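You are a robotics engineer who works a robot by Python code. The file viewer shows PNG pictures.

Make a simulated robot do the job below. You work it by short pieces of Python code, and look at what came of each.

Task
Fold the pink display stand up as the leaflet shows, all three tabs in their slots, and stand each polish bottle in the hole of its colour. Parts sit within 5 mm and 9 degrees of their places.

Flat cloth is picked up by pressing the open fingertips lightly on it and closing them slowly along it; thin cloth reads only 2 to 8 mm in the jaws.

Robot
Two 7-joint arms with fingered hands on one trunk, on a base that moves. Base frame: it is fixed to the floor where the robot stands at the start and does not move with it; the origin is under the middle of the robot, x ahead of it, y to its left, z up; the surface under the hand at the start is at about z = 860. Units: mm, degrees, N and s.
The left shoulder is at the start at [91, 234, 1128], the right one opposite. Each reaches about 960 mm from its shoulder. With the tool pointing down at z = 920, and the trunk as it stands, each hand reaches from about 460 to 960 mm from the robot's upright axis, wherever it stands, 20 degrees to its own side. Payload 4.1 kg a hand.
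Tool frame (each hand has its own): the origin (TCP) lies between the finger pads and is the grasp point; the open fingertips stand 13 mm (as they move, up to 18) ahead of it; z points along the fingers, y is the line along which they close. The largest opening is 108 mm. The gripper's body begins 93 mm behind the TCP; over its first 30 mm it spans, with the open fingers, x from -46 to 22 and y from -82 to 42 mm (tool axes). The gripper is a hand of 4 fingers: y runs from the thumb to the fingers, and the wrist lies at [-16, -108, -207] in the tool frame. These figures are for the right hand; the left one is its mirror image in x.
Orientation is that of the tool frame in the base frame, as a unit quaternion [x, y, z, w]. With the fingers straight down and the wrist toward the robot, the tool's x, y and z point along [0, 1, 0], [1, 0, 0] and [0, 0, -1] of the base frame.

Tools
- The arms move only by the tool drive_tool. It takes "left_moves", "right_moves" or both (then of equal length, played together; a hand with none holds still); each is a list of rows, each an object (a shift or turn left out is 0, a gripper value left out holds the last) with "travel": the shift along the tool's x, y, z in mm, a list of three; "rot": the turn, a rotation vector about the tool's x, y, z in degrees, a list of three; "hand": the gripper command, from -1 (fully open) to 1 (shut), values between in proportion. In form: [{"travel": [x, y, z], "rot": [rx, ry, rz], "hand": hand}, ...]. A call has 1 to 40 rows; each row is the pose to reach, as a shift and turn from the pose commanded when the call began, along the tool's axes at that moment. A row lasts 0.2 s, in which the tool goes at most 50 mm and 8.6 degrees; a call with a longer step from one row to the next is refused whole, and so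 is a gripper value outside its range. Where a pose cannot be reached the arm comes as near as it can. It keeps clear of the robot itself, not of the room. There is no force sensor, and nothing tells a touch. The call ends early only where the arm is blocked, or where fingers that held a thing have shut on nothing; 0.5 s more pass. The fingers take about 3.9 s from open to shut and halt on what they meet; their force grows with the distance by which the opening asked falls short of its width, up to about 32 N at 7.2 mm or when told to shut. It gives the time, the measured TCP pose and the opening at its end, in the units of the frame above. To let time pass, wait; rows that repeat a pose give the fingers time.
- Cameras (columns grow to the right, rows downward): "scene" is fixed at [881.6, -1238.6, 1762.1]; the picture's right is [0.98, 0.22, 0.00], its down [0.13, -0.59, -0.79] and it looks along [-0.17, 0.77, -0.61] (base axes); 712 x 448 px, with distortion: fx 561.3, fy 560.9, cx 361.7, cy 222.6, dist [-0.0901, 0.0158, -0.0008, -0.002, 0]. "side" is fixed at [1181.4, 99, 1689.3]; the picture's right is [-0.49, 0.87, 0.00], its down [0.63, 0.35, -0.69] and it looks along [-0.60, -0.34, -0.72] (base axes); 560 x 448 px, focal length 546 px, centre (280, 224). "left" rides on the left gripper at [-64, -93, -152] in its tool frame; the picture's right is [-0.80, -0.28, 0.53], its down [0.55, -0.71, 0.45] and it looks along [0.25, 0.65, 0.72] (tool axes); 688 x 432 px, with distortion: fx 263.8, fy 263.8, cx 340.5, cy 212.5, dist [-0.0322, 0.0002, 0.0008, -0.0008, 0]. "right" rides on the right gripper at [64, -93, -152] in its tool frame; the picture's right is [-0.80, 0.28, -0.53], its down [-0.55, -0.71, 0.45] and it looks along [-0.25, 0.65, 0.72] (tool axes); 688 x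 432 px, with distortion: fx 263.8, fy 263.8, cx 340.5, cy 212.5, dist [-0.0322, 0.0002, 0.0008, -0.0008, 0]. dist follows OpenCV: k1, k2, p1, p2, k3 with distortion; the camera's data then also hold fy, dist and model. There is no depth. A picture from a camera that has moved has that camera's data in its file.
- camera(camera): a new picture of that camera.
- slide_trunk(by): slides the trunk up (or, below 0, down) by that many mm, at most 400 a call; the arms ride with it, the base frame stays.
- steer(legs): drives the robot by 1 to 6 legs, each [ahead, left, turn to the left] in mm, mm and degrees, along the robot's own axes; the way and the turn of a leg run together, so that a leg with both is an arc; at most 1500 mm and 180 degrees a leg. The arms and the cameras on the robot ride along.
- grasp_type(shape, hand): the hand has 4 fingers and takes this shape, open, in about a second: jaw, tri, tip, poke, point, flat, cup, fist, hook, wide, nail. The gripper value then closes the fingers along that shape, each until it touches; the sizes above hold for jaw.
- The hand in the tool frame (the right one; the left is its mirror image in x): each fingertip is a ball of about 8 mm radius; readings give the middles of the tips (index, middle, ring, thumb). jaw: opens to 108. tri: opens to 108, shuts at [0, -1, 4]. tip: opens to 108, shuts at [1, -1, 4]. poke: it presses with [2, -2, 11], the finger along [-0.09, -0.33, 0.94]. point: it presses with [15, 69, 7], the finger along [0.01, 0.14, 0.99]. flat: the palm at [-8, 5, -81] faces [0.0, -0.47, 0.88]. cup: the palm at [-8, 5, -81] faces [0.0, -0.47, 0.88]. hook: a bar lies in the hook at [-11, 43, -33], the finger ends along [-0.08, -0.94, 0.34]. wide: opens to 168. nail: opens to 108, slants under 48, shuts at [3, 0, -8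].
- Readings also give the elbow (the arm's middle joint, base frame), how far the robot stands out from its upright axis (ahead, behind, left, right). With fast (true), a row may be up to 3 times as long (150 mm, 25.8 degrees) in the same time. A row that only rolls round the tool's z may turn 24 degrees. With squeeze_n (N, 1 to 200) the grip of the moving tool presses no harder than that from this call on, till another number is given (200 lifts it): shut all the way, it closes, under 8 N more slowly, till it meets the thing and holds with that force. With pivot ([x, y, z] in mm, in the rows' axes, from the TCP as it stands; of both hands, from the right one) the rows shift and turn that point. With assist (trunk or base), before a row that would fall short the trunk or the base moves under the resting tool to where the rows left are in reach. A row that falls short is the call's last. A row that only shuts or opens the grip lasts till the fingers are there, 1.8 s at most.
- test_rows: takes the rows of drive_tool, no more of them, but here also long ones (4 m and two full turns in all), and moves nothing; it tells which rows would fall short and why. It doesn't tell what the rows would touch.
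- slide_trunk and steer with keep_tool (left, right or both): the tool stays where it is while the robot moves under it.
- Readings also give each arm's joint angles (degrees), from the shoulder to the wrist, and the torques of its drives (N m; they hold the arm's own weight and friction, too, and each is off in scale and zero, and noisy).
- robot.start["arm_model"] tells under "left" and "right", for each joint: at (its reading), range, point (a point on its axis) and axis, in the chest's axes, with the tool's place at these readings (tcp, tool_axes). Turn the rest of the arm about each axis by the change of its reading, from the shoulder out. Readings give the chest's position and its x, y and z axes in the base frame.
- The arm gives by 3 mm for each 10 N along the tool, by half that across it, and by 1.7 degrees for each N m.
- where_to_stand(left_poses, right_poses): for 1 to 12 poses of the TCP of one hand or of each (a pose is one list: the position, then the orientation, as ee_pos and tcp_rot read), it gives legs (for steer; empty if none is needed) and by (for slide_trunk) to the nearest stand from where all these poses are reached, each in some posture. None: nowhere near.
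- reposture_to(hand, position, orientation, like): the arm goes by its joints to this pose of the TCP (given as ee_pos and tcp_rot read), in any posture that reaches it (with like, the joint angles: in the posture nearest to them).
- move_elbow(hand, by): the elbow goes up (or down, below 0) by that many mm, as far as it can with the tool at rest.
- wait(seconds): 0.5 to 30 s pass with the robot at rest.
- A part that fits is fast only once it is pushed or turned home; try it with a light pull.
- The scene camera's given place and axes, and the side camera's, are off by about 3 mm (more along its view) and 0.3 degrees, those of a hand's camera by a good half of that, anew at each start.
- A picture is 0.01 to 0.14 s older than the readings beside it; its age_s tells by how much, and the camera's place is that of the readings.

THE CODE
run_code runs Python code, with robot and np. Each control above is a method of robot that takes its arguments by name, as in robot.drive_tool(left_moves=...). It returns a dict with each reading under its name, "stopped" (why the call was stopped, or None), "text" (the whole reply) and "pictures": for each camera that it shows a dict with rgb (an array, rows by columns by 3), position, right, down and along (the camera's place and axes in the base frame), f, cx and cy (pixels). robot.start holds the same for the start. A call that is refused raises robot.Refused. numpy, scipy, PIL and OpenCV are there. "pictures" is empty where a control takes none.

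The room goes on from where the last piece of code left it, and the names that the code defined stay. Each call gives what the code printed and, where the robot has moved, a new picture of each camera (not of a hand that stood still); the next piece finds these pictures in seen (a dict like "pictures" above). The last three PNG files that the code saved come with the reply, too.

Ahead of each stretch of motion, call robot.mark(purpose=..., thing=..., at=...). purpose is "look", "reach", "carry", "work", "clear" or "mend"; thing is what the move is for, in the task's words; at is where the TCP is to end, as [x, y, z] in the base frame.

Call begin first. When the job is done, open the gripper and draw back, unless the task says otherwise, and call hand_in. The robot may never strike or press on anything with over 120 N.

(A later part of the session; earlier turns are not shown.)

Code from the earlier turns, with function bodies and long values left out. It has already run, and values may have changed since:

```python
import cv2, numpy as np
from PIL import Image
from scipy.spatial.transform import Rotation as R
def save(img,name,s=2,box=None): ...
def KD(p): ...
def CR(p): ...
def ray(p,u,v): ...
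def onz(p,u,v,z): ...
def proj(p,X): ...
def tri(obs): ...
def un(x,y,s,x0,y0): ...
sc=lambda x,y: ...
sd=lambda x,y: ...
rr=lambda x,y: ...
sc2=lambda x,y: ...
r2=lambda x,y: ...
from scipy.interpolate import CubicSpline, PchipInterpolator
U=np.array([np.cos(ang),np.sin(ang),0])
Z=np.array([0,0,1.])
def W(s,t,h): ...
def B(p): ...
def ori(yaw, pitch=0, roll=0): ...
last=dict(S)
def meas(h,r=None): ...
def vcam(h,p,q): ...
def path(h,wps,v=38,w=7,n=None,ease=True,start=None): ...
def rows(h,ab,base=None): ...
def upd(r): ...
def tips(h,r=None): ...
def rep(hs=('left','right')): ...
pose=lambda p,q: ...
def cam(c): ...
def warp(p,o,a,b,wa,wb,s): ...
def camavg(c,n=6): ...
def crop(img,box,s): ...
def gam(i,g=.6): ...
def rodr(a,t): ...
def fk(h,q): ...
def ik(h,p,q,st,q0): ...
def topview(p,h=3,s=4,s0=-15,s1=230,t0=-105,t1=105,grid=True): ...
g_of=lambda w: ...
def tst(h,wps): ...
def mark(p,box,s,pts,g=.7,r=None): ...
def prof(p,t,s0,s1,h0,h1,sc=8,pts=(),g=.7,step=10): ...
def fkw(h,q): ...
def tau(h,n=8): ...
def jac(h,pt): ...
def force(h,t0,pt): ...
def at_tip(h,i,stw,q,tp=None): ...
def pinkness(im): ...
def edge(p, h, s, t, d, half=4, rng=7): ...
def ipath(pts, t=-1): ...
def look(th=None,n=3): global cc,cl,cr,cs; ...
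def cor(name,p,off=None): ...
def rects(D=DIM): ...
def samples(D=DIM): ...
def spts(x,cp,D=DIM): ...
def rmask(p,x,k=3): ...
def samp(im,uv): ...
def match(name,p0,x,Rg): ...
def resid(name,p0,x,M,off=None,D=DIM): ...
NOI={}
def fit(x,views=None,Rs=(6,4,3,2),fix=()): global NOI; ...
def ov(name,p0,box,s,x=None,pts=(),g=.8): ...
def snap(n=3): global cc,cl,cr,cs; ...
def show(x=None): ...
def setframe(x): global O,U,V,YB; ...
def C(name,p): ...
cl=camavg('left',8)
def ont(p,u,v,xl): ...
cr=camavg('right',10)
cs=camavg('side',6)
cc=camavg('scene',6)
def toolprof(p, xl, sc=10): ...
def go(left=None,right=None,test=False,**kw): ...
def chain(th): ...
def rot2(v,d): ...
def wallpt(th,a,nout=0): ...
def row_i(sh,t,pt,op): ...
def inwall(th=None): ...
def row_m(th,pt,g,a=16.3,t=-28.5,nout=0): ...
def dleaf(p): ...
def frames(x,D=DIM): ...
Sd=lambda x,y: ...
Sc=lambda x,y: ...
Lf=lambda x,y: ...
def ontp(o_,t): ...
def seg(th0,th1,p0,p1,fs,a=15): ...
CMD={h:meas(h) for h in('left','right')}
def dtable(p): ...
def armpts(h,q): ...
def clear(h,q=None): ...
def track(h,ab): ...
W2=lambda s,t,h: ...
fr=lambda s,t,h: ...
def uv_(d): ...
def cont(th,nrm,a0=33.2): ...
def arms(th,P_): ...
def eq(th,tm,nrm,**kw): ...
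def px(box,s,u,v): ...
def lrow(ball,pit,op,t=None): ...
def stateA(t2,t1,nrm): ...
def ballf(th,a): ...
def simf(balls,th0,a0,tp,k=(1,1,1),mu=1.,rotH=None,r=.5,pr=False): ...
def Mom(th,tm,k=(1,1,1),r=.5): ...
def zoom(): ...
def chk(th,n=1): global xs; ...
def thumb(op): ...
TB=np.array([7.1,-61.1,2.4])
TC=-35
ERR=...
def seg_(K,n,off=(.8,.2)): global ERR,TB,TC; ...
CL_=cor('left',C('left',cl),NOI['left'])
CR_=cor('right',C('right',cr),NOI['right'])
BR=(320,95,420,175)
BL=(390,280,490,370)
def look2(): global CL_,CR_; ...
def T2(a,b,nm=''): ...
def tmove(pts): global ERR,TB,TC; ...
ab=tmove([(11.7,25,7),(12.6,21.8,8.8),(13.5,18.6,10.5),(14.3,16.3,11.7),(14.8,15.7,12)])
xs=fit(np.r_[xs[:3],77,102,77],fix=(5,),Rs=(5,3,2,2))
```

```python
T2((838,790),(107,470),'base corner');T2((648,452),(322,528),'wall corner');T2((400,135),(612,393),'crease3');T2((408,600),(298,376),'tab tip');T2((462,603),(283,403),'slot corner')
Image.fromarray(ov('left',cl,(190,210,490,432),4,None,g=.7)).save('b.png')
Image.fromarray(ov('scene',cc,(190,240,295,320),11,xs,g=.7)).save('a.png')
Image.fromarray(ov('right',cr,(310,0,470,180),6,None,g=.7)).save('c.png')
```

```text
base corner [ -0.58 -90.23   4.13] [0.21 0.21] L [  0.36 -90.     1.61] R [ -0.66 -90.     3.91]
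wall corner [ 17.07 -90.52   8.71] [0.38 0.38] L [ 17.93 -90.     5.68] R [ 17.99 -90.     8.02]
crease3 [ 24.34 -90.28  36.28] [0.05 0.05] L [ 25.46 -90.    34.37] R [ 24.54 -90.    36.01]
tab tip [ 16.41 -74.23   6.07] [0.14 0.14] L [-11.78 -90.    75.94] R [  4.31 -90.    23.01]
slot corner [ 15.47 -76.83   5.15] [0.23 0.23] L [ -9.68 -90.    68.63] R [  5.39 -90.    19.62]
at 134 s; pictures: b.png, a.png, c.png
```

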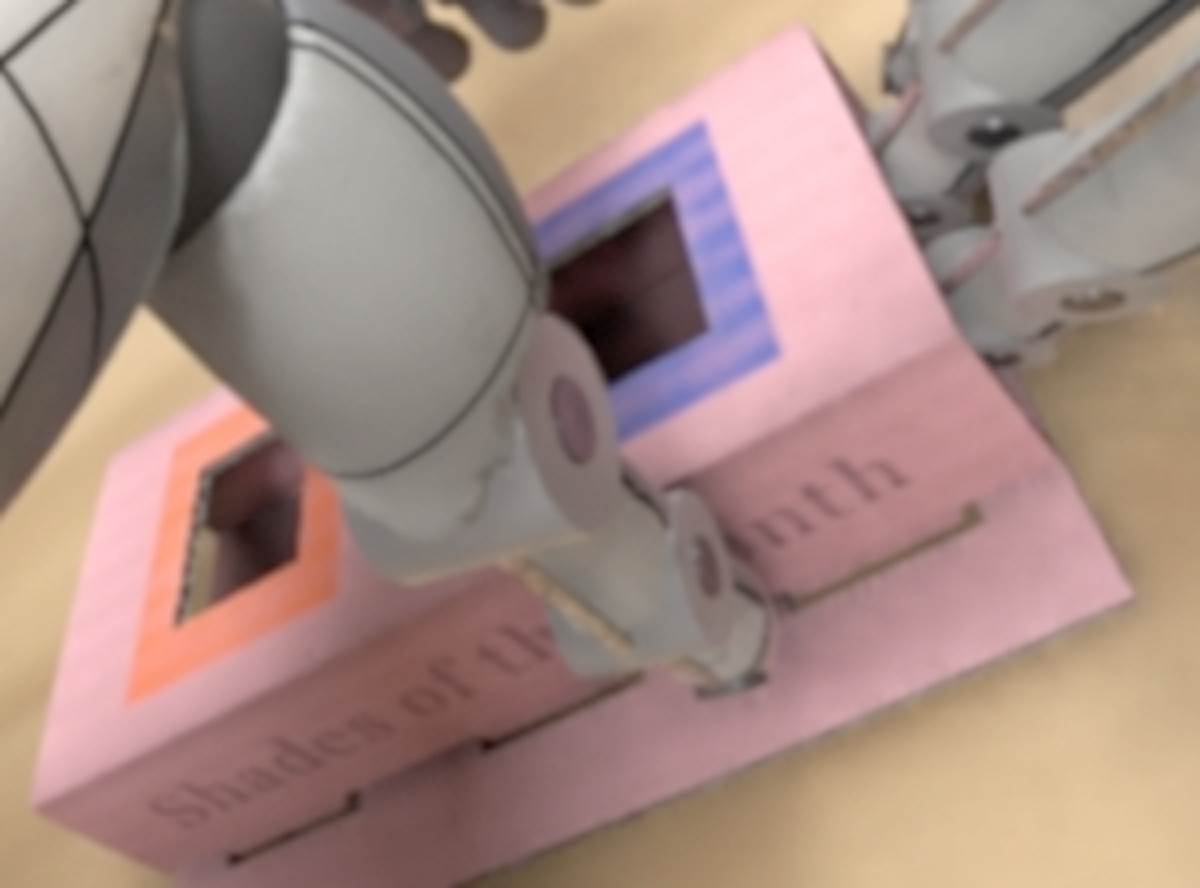

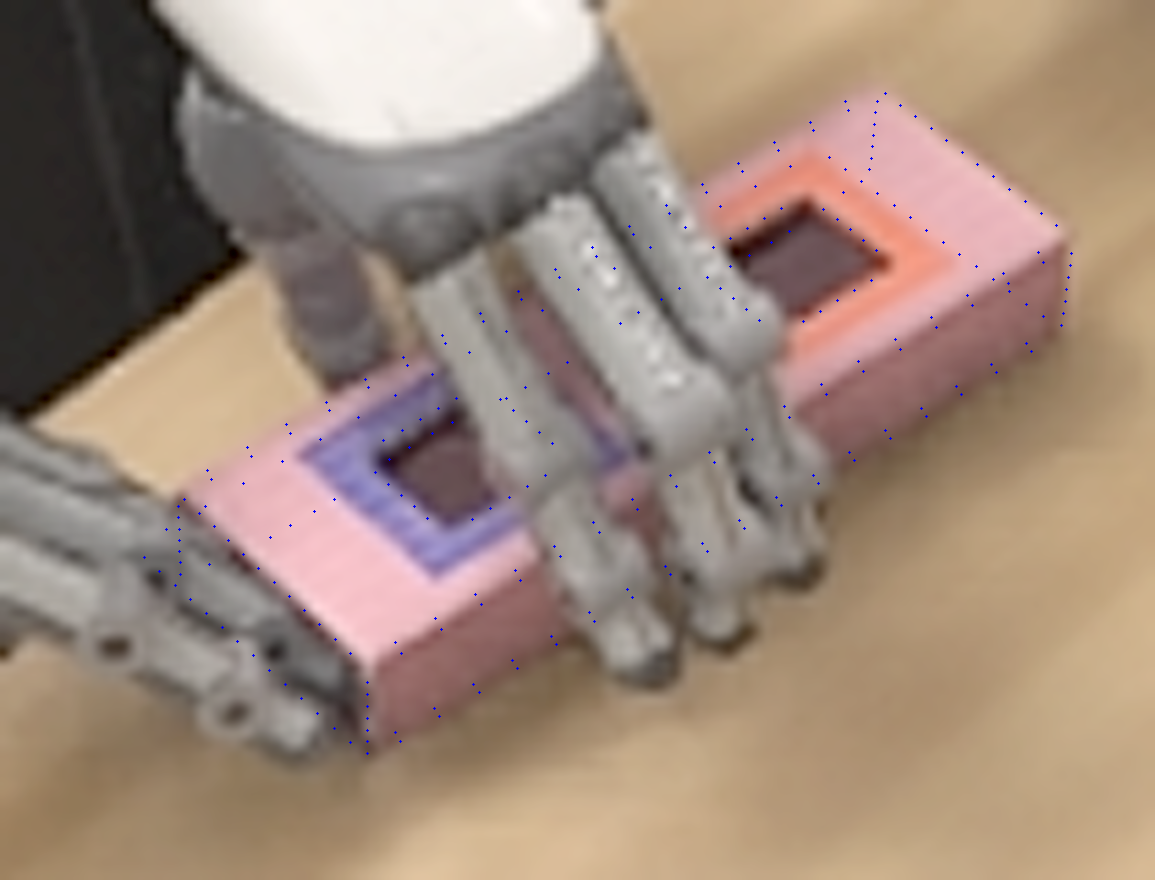

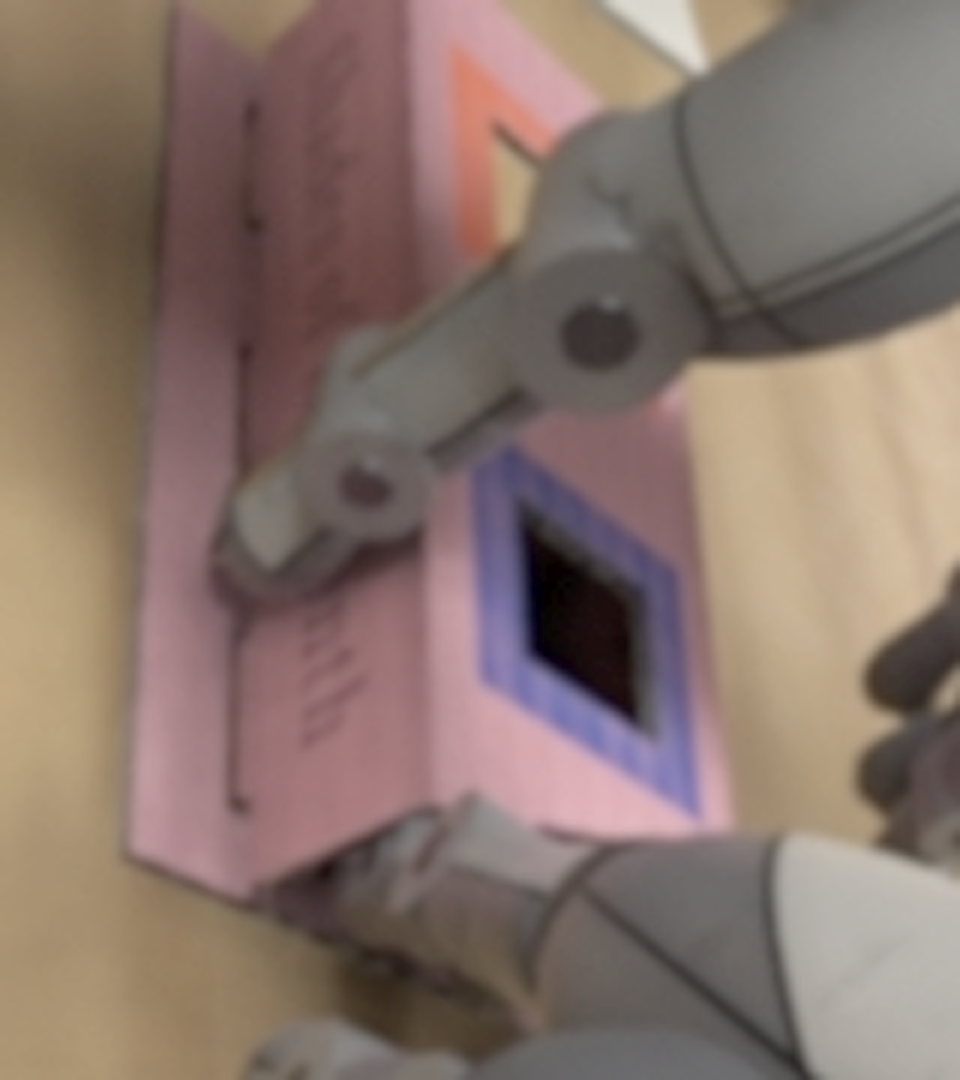

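```python
TB=np.array(last['left_fingertips'][3]);pc,qc=CMD['left'];tb=B(tips('left')[3]);ERR0=B(pc+qc.apply(TB))-tb;TC=tb[1];print(ERR0)
fT=PchipInterpolator([60,72,80,95,108],np.array([(5,-34.8,6.5),(5.4,-41.5,5.8),(5.7,-46,5.2),(6.2,-54.5,3.6),TB]))
thumb=lambda op:fT(op)
ab=[]
for i in range(1,11):
    u=i/10;ERR=ERR0+min(1,2*u)*np.array([-2,0,-.3]);ab.append(lrow((13.3,15.7+.5*u),12-6*u,108-36*u))
robot.mark(purpose='work',thing='back wall of the pink display stand',at=ab[-1][0].tolist())
r=go(left=ab,squeeze_n=14)
snap(2);xs=fit(np.r_[xs[:3],77,102,77],fix=(5,),Rs=(5,3,2,2));inwall();rep(['right'])
def look3():
    look2()
    Image.fromarray(ov('left',cl,(190,170,520,432),4,None,g=.7)).save('b.png')
    Image.fromarray(np.hstack([ov('side',cs,(215,135,315,225),8,xs,g=.7),ov('scene',cc,(190,230,295,320),8,xs,g=.7)])).save('a.png')
    Image.fromarray(ov('right',cr,(310,0,470,180),6,None,g=.7)).save('c.png')
look3()
```

```text
[4.52 0.06 0.07]
clock 136.7 stopped None
left pos [ 389.9 -407.8  884.9] B [ 53.78 -41.56  24.9 ] err [-2.71  0.86 -1.17] rot err [-0.16 -0.03 -0.2 ] open 93.8
  tipsB [[101.9, -49.9, 24.2], [105.7, -32.3, 25.5], [105.9, -12.8, 30.6], [15.4, -37.2, 15.3]]
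  tipsT [[-8.5, 47.7, 5.9], [9.1, 51.7, 5.0], [28.6, 52.5, -0.1], [4.5, -39.2, 5.4]]
  q [71.7, 10.0, -91.6, 103.9, 26.5, -96.0, 113.4] tau [23.6, 1.46, 9.87, 1.7, -1.95, -0.28, -0.15] elbow [500.2, -60.6, 1112.8]
fit [ 368.08 -344.85  -32.83   73.65  104.58   77.  ] [(51, 0.66), (57, 0.68), (37, 0.86), (57, 0.65)] noise [-0.22 -0.68 -0.47 -0.05  0.07 -0.   -0.15 -0.38 -0.65 -0.19 -0.01  0.03]
  chain [[2.4, 0.9, 1.2], [86.1, -1.3, 1.5], [94.8, -1.6, 32.6], [28.6, 0.2, 34.4], [20.1, 0.4, 2.3]]
index along -9.8 out -75.6 t -49.9
thumb along 20.8 out 5.8 t -37.2
clock 136.7 stopped None
right pos [ 276.3 -509.2  862.9] B [   9.44 -187.24    2.9 ] err [3.01 2.3  6.26] rot err [-3.03 -0.45  0.37] open 0.0
  tipsB [[39.7, -85.0, 9.4], [67.5, -85.9, 7.4], [84.4, -101.2, 16.1], [18.9, -128.4, 22.6]]
  tipsT [[13.3, 103.1, -24.6], [-12.1, 114.3, -21.2], [-34.6, 106.4, -26.1], [12.9, 53.5, -30.1]]
  q [70.5, 82.5, -108.0, 129.2, 50.2, -25.6, 12.6] tau [8.91, 9.15, 1.87, 0.89, -0.07, -1.42, 0.17] elbow [-60.7, -620.9, 1284.4]
at 137 s; pictures: scene, left, side, b.png, a.png, c.png
```

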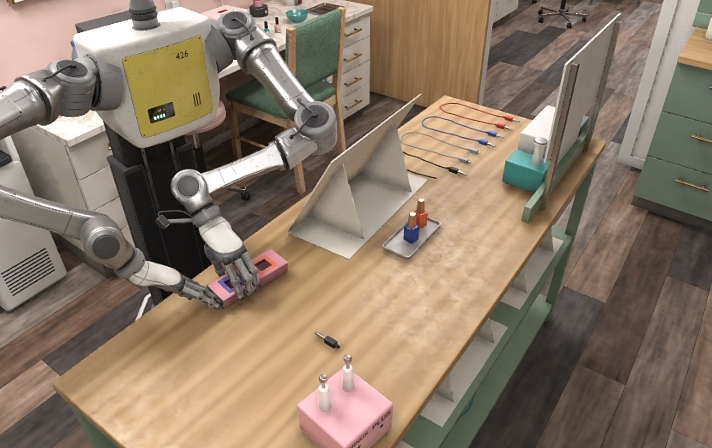

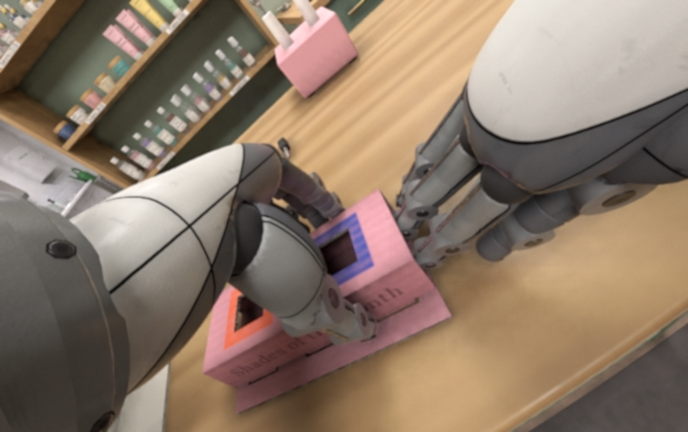

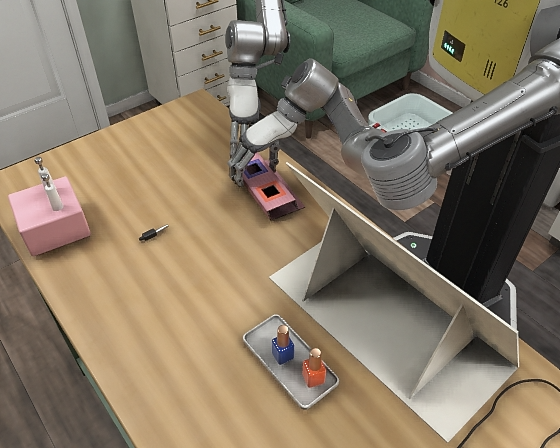

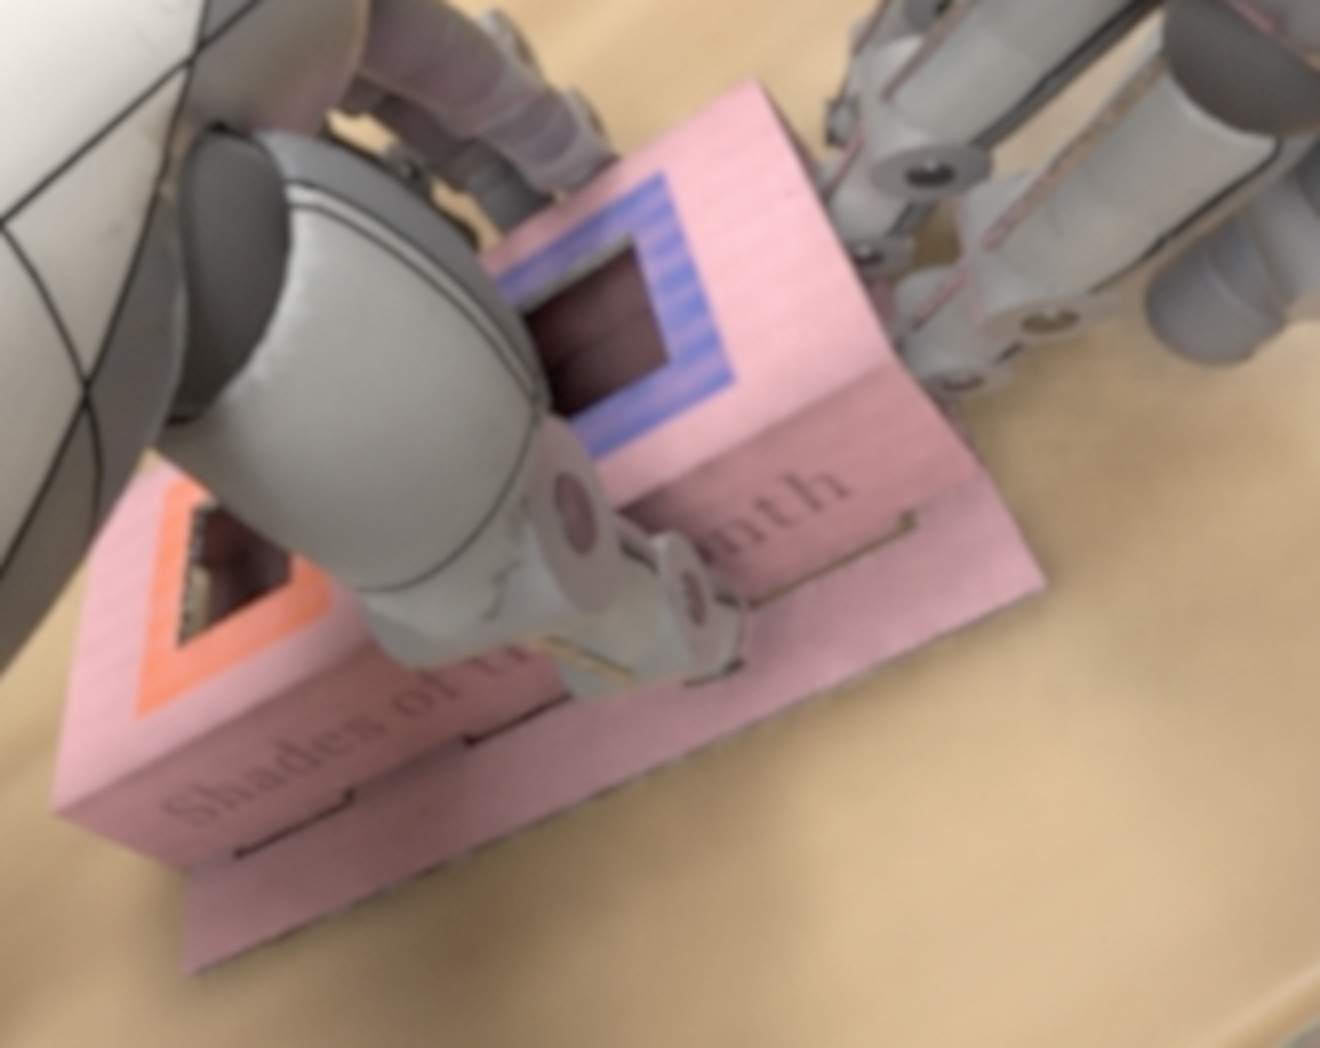

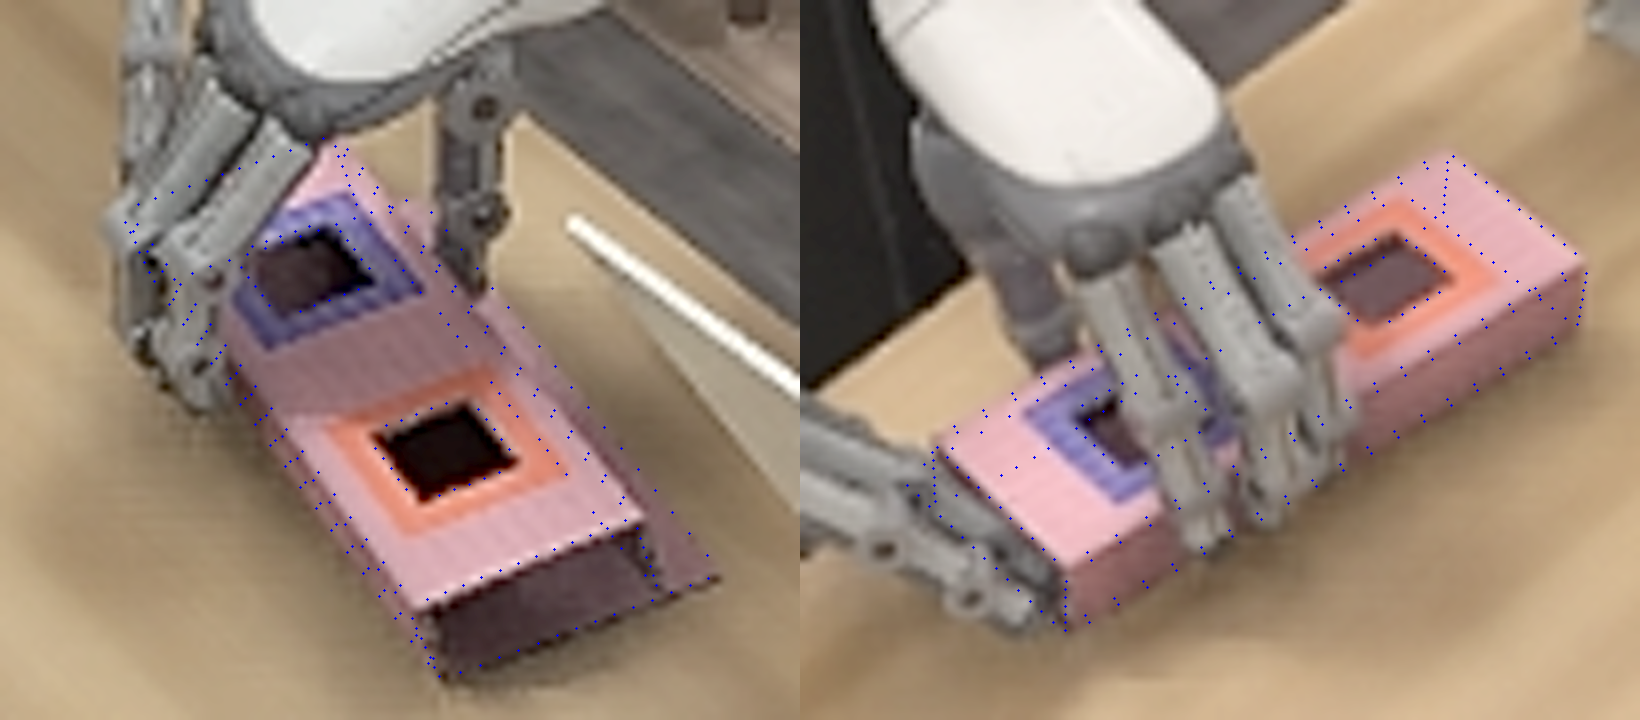

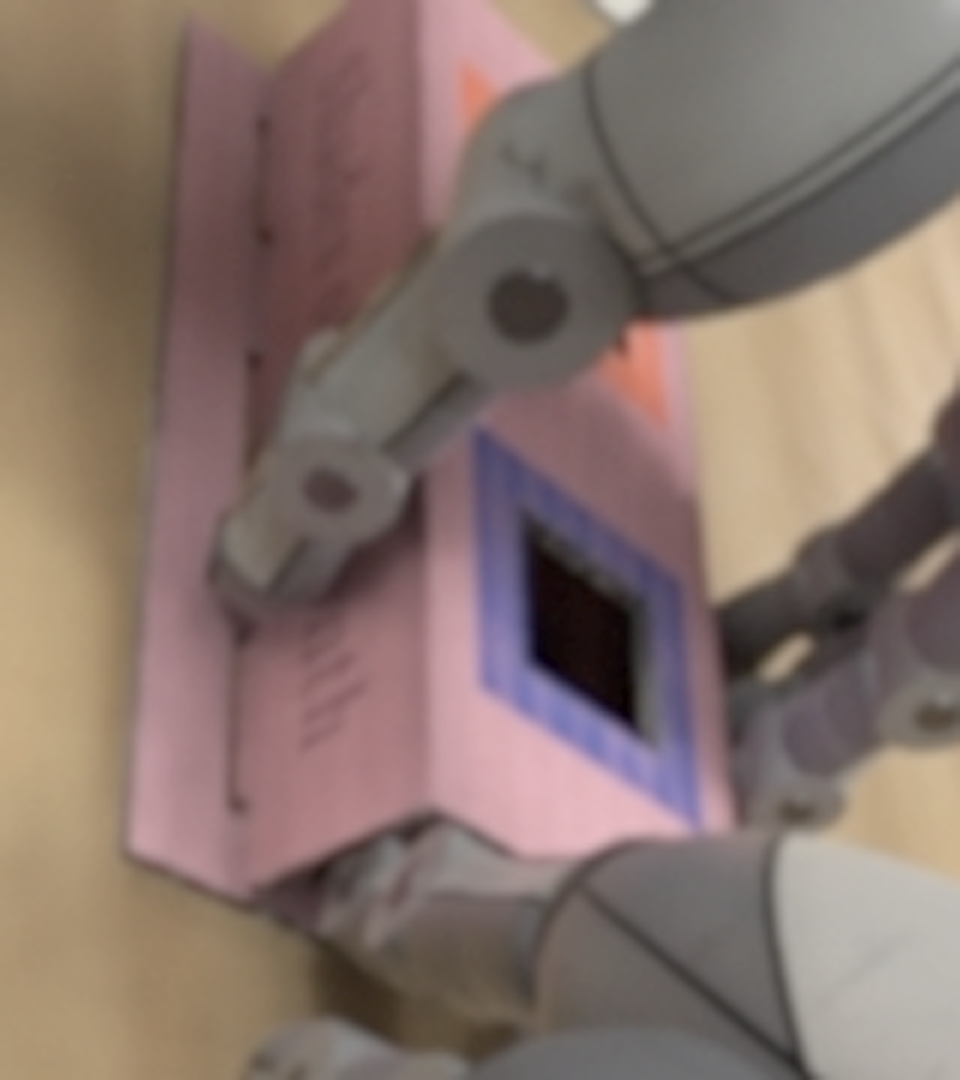

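```python
pc,qc=CMD['left']
ab=[(pc+U*ds+Z*dh,qc,g_of(w)) for ds,dh,w in((-1.8,0,68),(-3.5,0,68),(-5.5,-.3,68),(-7.2,-.5,68),(-8,-.5,68))]
robot.mark(purpose='work',thing='back wall of the pink display stand',at=ab[-1][0].tolist())
r=go(left=ab)
snap(2);xs=fit(np.r_[xs[:3],85,95,85],fix=(5,),Rs=(5,3,2,2));inwall();rep(['right']);look3()
```

```text
clock 138.2 stopped None
left pos [ 385.7 -405.3  883.5] B [ 48.89 -41.61  23.5 ] err [ 0.4   0.81 -2.07] rot err [ 0.2   0.08 -1.02] open 69.2
  tipsB [[94.3, -49.2, 24.1], [93.5, -30.4, 23.8], [94.5, -12.6, 28.1], [11.0, -37.8, 17.2]]
  tipsT [[-8.4, 45.1, 4.0], [10.4, 44.6, 4.2], [28.2, 46.3, 0.1], [4.5, -38.3, 2.4]]
  q [71.2, 9.8, -91.5, 104.6, 26.5, -97.3, 114.0] tau [22.47, -2.27, 10.46, 3.88, -1.78, 0.42, -0.26] elbow [498.6, -58.8, 1112.3]
fit [ 361.3  -342.01  -30.8    75.08  101.06   85.  ] [(45, 0.86), (57, 0.91), (31, 0.6), (55, 0.94)] noise [ 0.02 -0.49  0.22 -0.1  -0.02  0.12 -0.36 -0.22  0.01 -0.02  0.11  0.12]
  chain [[-4.9, -0.2, 1.2], [78.8, 0.5, 1.5], [86.8, 0.6, 32.8], [20.6, 0.0, 37.0], [15.5, -0.0, 4.2]]
index along 1.8 out -69.8 t -49.2
thumb along 21.4 out 11.5 t -37.8
clock 138.2 stopped None
right pos [ 275.9 -508.9  862.5] B [   8.94 -187.19    2.5 ] err [2.52 2.35 5.86] rot err [-3.21 -0.56 -0.12] open 0.0
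  tipsB [[38.7, -83.4, 10.6], [63.8, -83.2, 6.8], [83.1, -100.5, 15.9], [17.9, -128.3, 22.3]]
  tipsT [[13.2, 104.2, -26.2], [-9.1, 115.4, -21.3], [-34.6, 106.4, -26.1], [12.9, 53.5, -30.1]]
  q [70.5, 82.6, -108.2, 129.4, 50.3, -25.4, 12.0] tau [10.39, 7.98, 2.83, -0.14, 0.02, -1.54, 0.22] elbow [-61.8, -619.8, 1284.4]
at 138 s; pictures: scene, left, side, b.png, a.png, c.png
```

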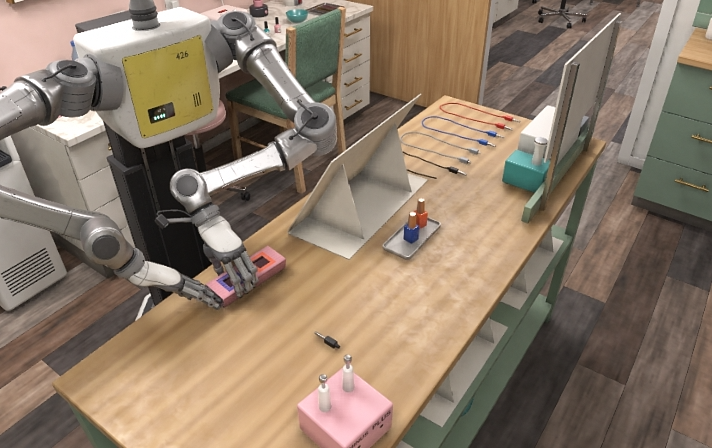

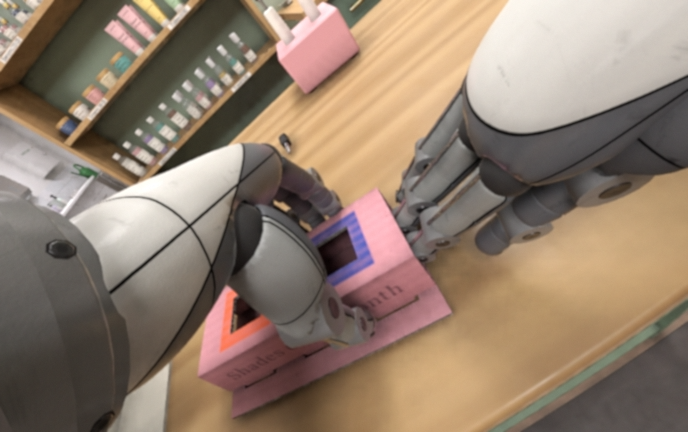

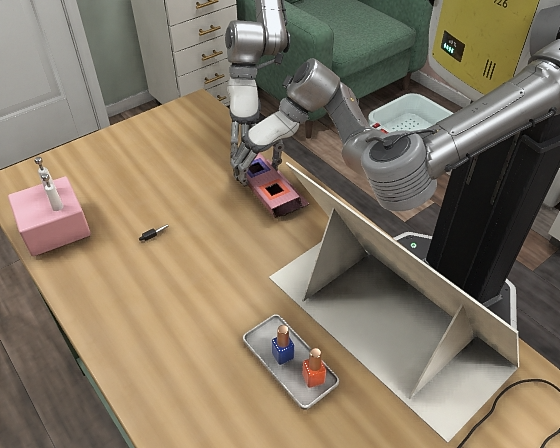

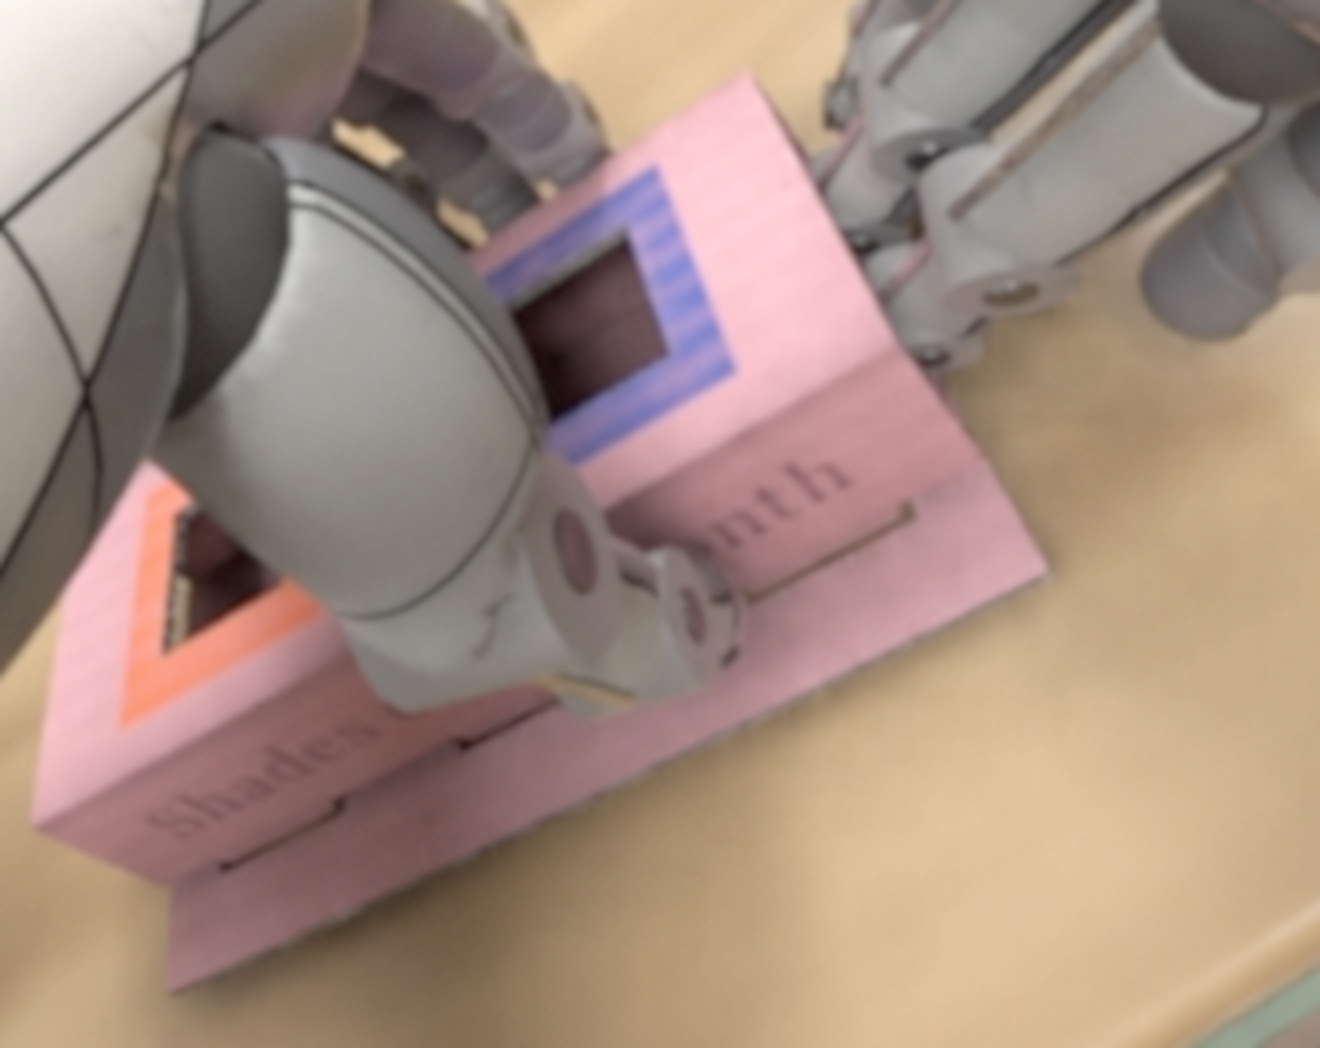

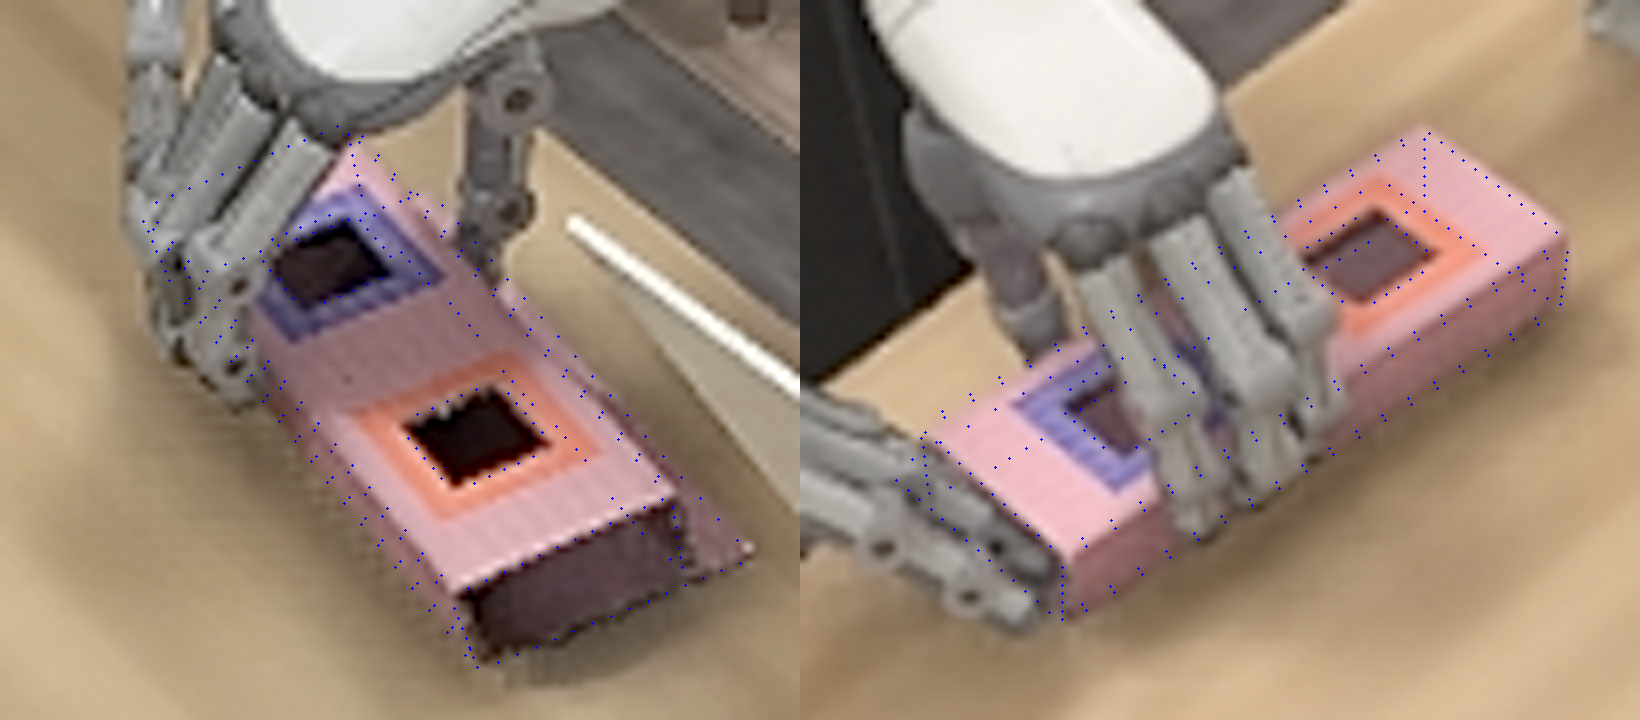

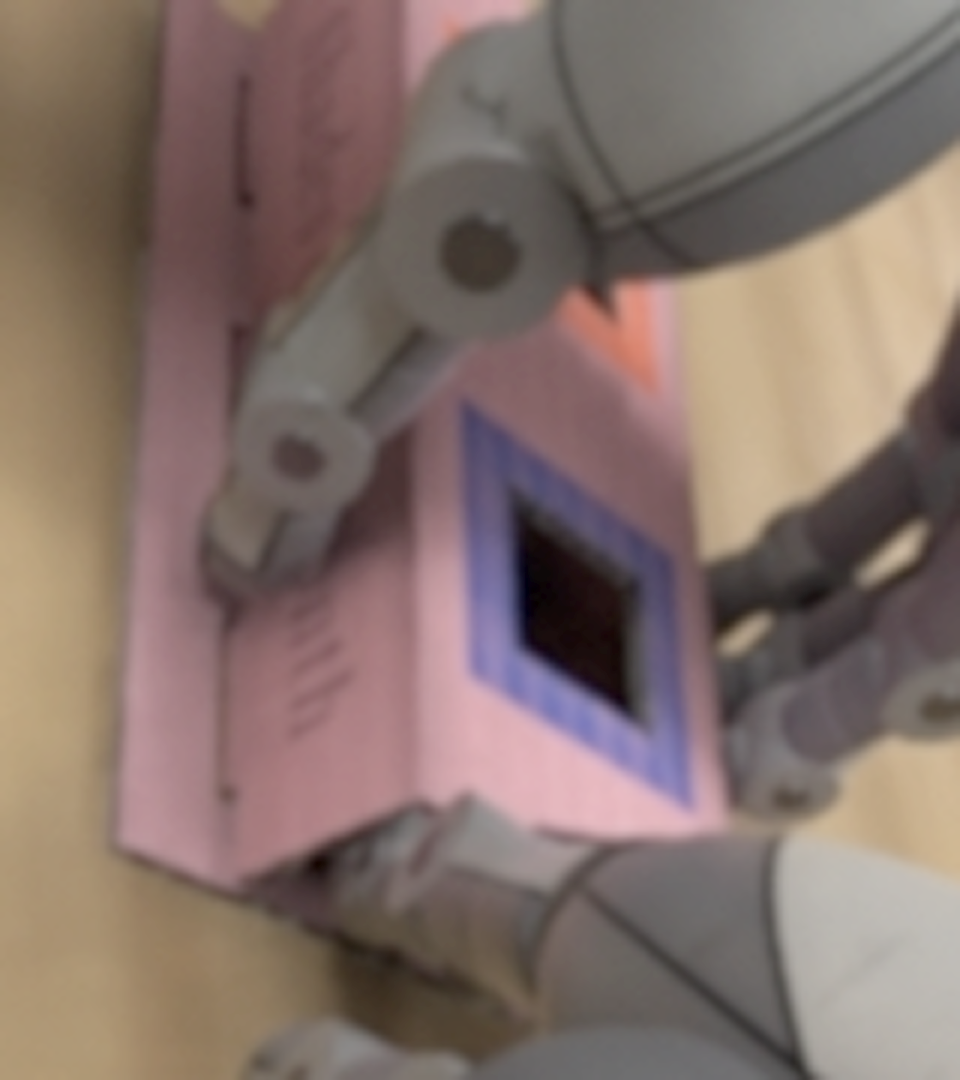

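```python
pc,qc=CMD['left'];piv=pc+qc.apply(last['left_fingertips'][1])
ab=[]
for dp,ds,w in((1.2,0,68),(2.6,-.3,68),(3,-1.5,64),(3,-3,64),(3,-4,64)):
    q=qc*R.from_euler('x',-dp,degrees=True);ab.append((piv-q.apply(last['left_fingertips'][1])+U*ds,q,g_of(w)))
robot.mark(purpose='work',thing='tabs of the pink display stand',at=ab[-1][0].tolist())
r=go(left=ab,squeeze_n=20)
snap(2);xs=fit(np.r_[xs[:3],83,96,83],fix=(5,),Rs=(6,4,2,2));inwall();rep(['right']);look3()
```

```text
clock 139.7 stopped None
left pos [ 384.5 -402.1  881.6] B [ 46.2 -39.5  21.6] err [ 1.63  2.92 -1.63] rot err [ 1.19  0.18 -1.22] open 66.9
  tipsB [[91.4, -46.9, 24.2], [90.7, -28.1, 23.5], [92.1, -11.9, 28.1], [9.1, -35.8, 13.3]]
  tipsT [[-8.4, 45.0, 3.5], [10.4, 44.6, 4.2], [26.6, 46.9, -0.1], [4.5, -37.8, 3.2]]
  q [70.8, 9.3, -92.7, 104.8, 24.2, -98.5, 115.3] tau [21.18, -2.95, 9.53, 4.77, -1.47, 0.59, -0.49] elbow [493.5, -63.3, 1110.1]
fit [ 360.26 -341.21  -29.6    76.45  102.66   83.  ] [(52, 0.56), (54, 0.64), (33, 0.75), (60, 0.65)] noise [ 0.42 -0.36 -0.04 -0.05 -0.04  0.05 -0.14 -0.42 -0.47 -0.15 -0.    0.03]
  chain [[-6.2, -0.1, 1.2], [77.5, 2.4, 1.5], [84.7, 2.6, 33.0], [18.4, 0.7, 33.7], [13.9, 0.5, 0.8]]
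index along -0.1 out -67.3 t -46.9
thumb along 22.0 out 12.7 t -35.8
clock 139.7 stopped None
right pos [ 276.6 -506.2  863.9] B [   8.13 -184.52    3.9 ] err [1.71 5.02 7.26] rot err [-3.43 -0.48 -0.38] open 0.0
  tipsB [[37.7, -83.8, 9.5], [63.5, -82.3, 8.2], [81.9, -97.5, 17.6], [16.8, -125.7, 23.9]]
  tipsT [[12.1, 101.9, -22.7], [-10.7, 114.0, -20.6], [-34.6, 106.4, -26.1], [12.9, 53.5, -30.1]]
  q [70.7, 82.7, -108.4, 129.4, 50.7, -24.9, 11.4] tau [10.14, 9.95, 2.49, -2.1, -0.07, -2.1, 0.39] elbow [-67.1, -621.6, 1286.8]
at 140 s; pictures: scene, side, b.png, a.png, c.png
```

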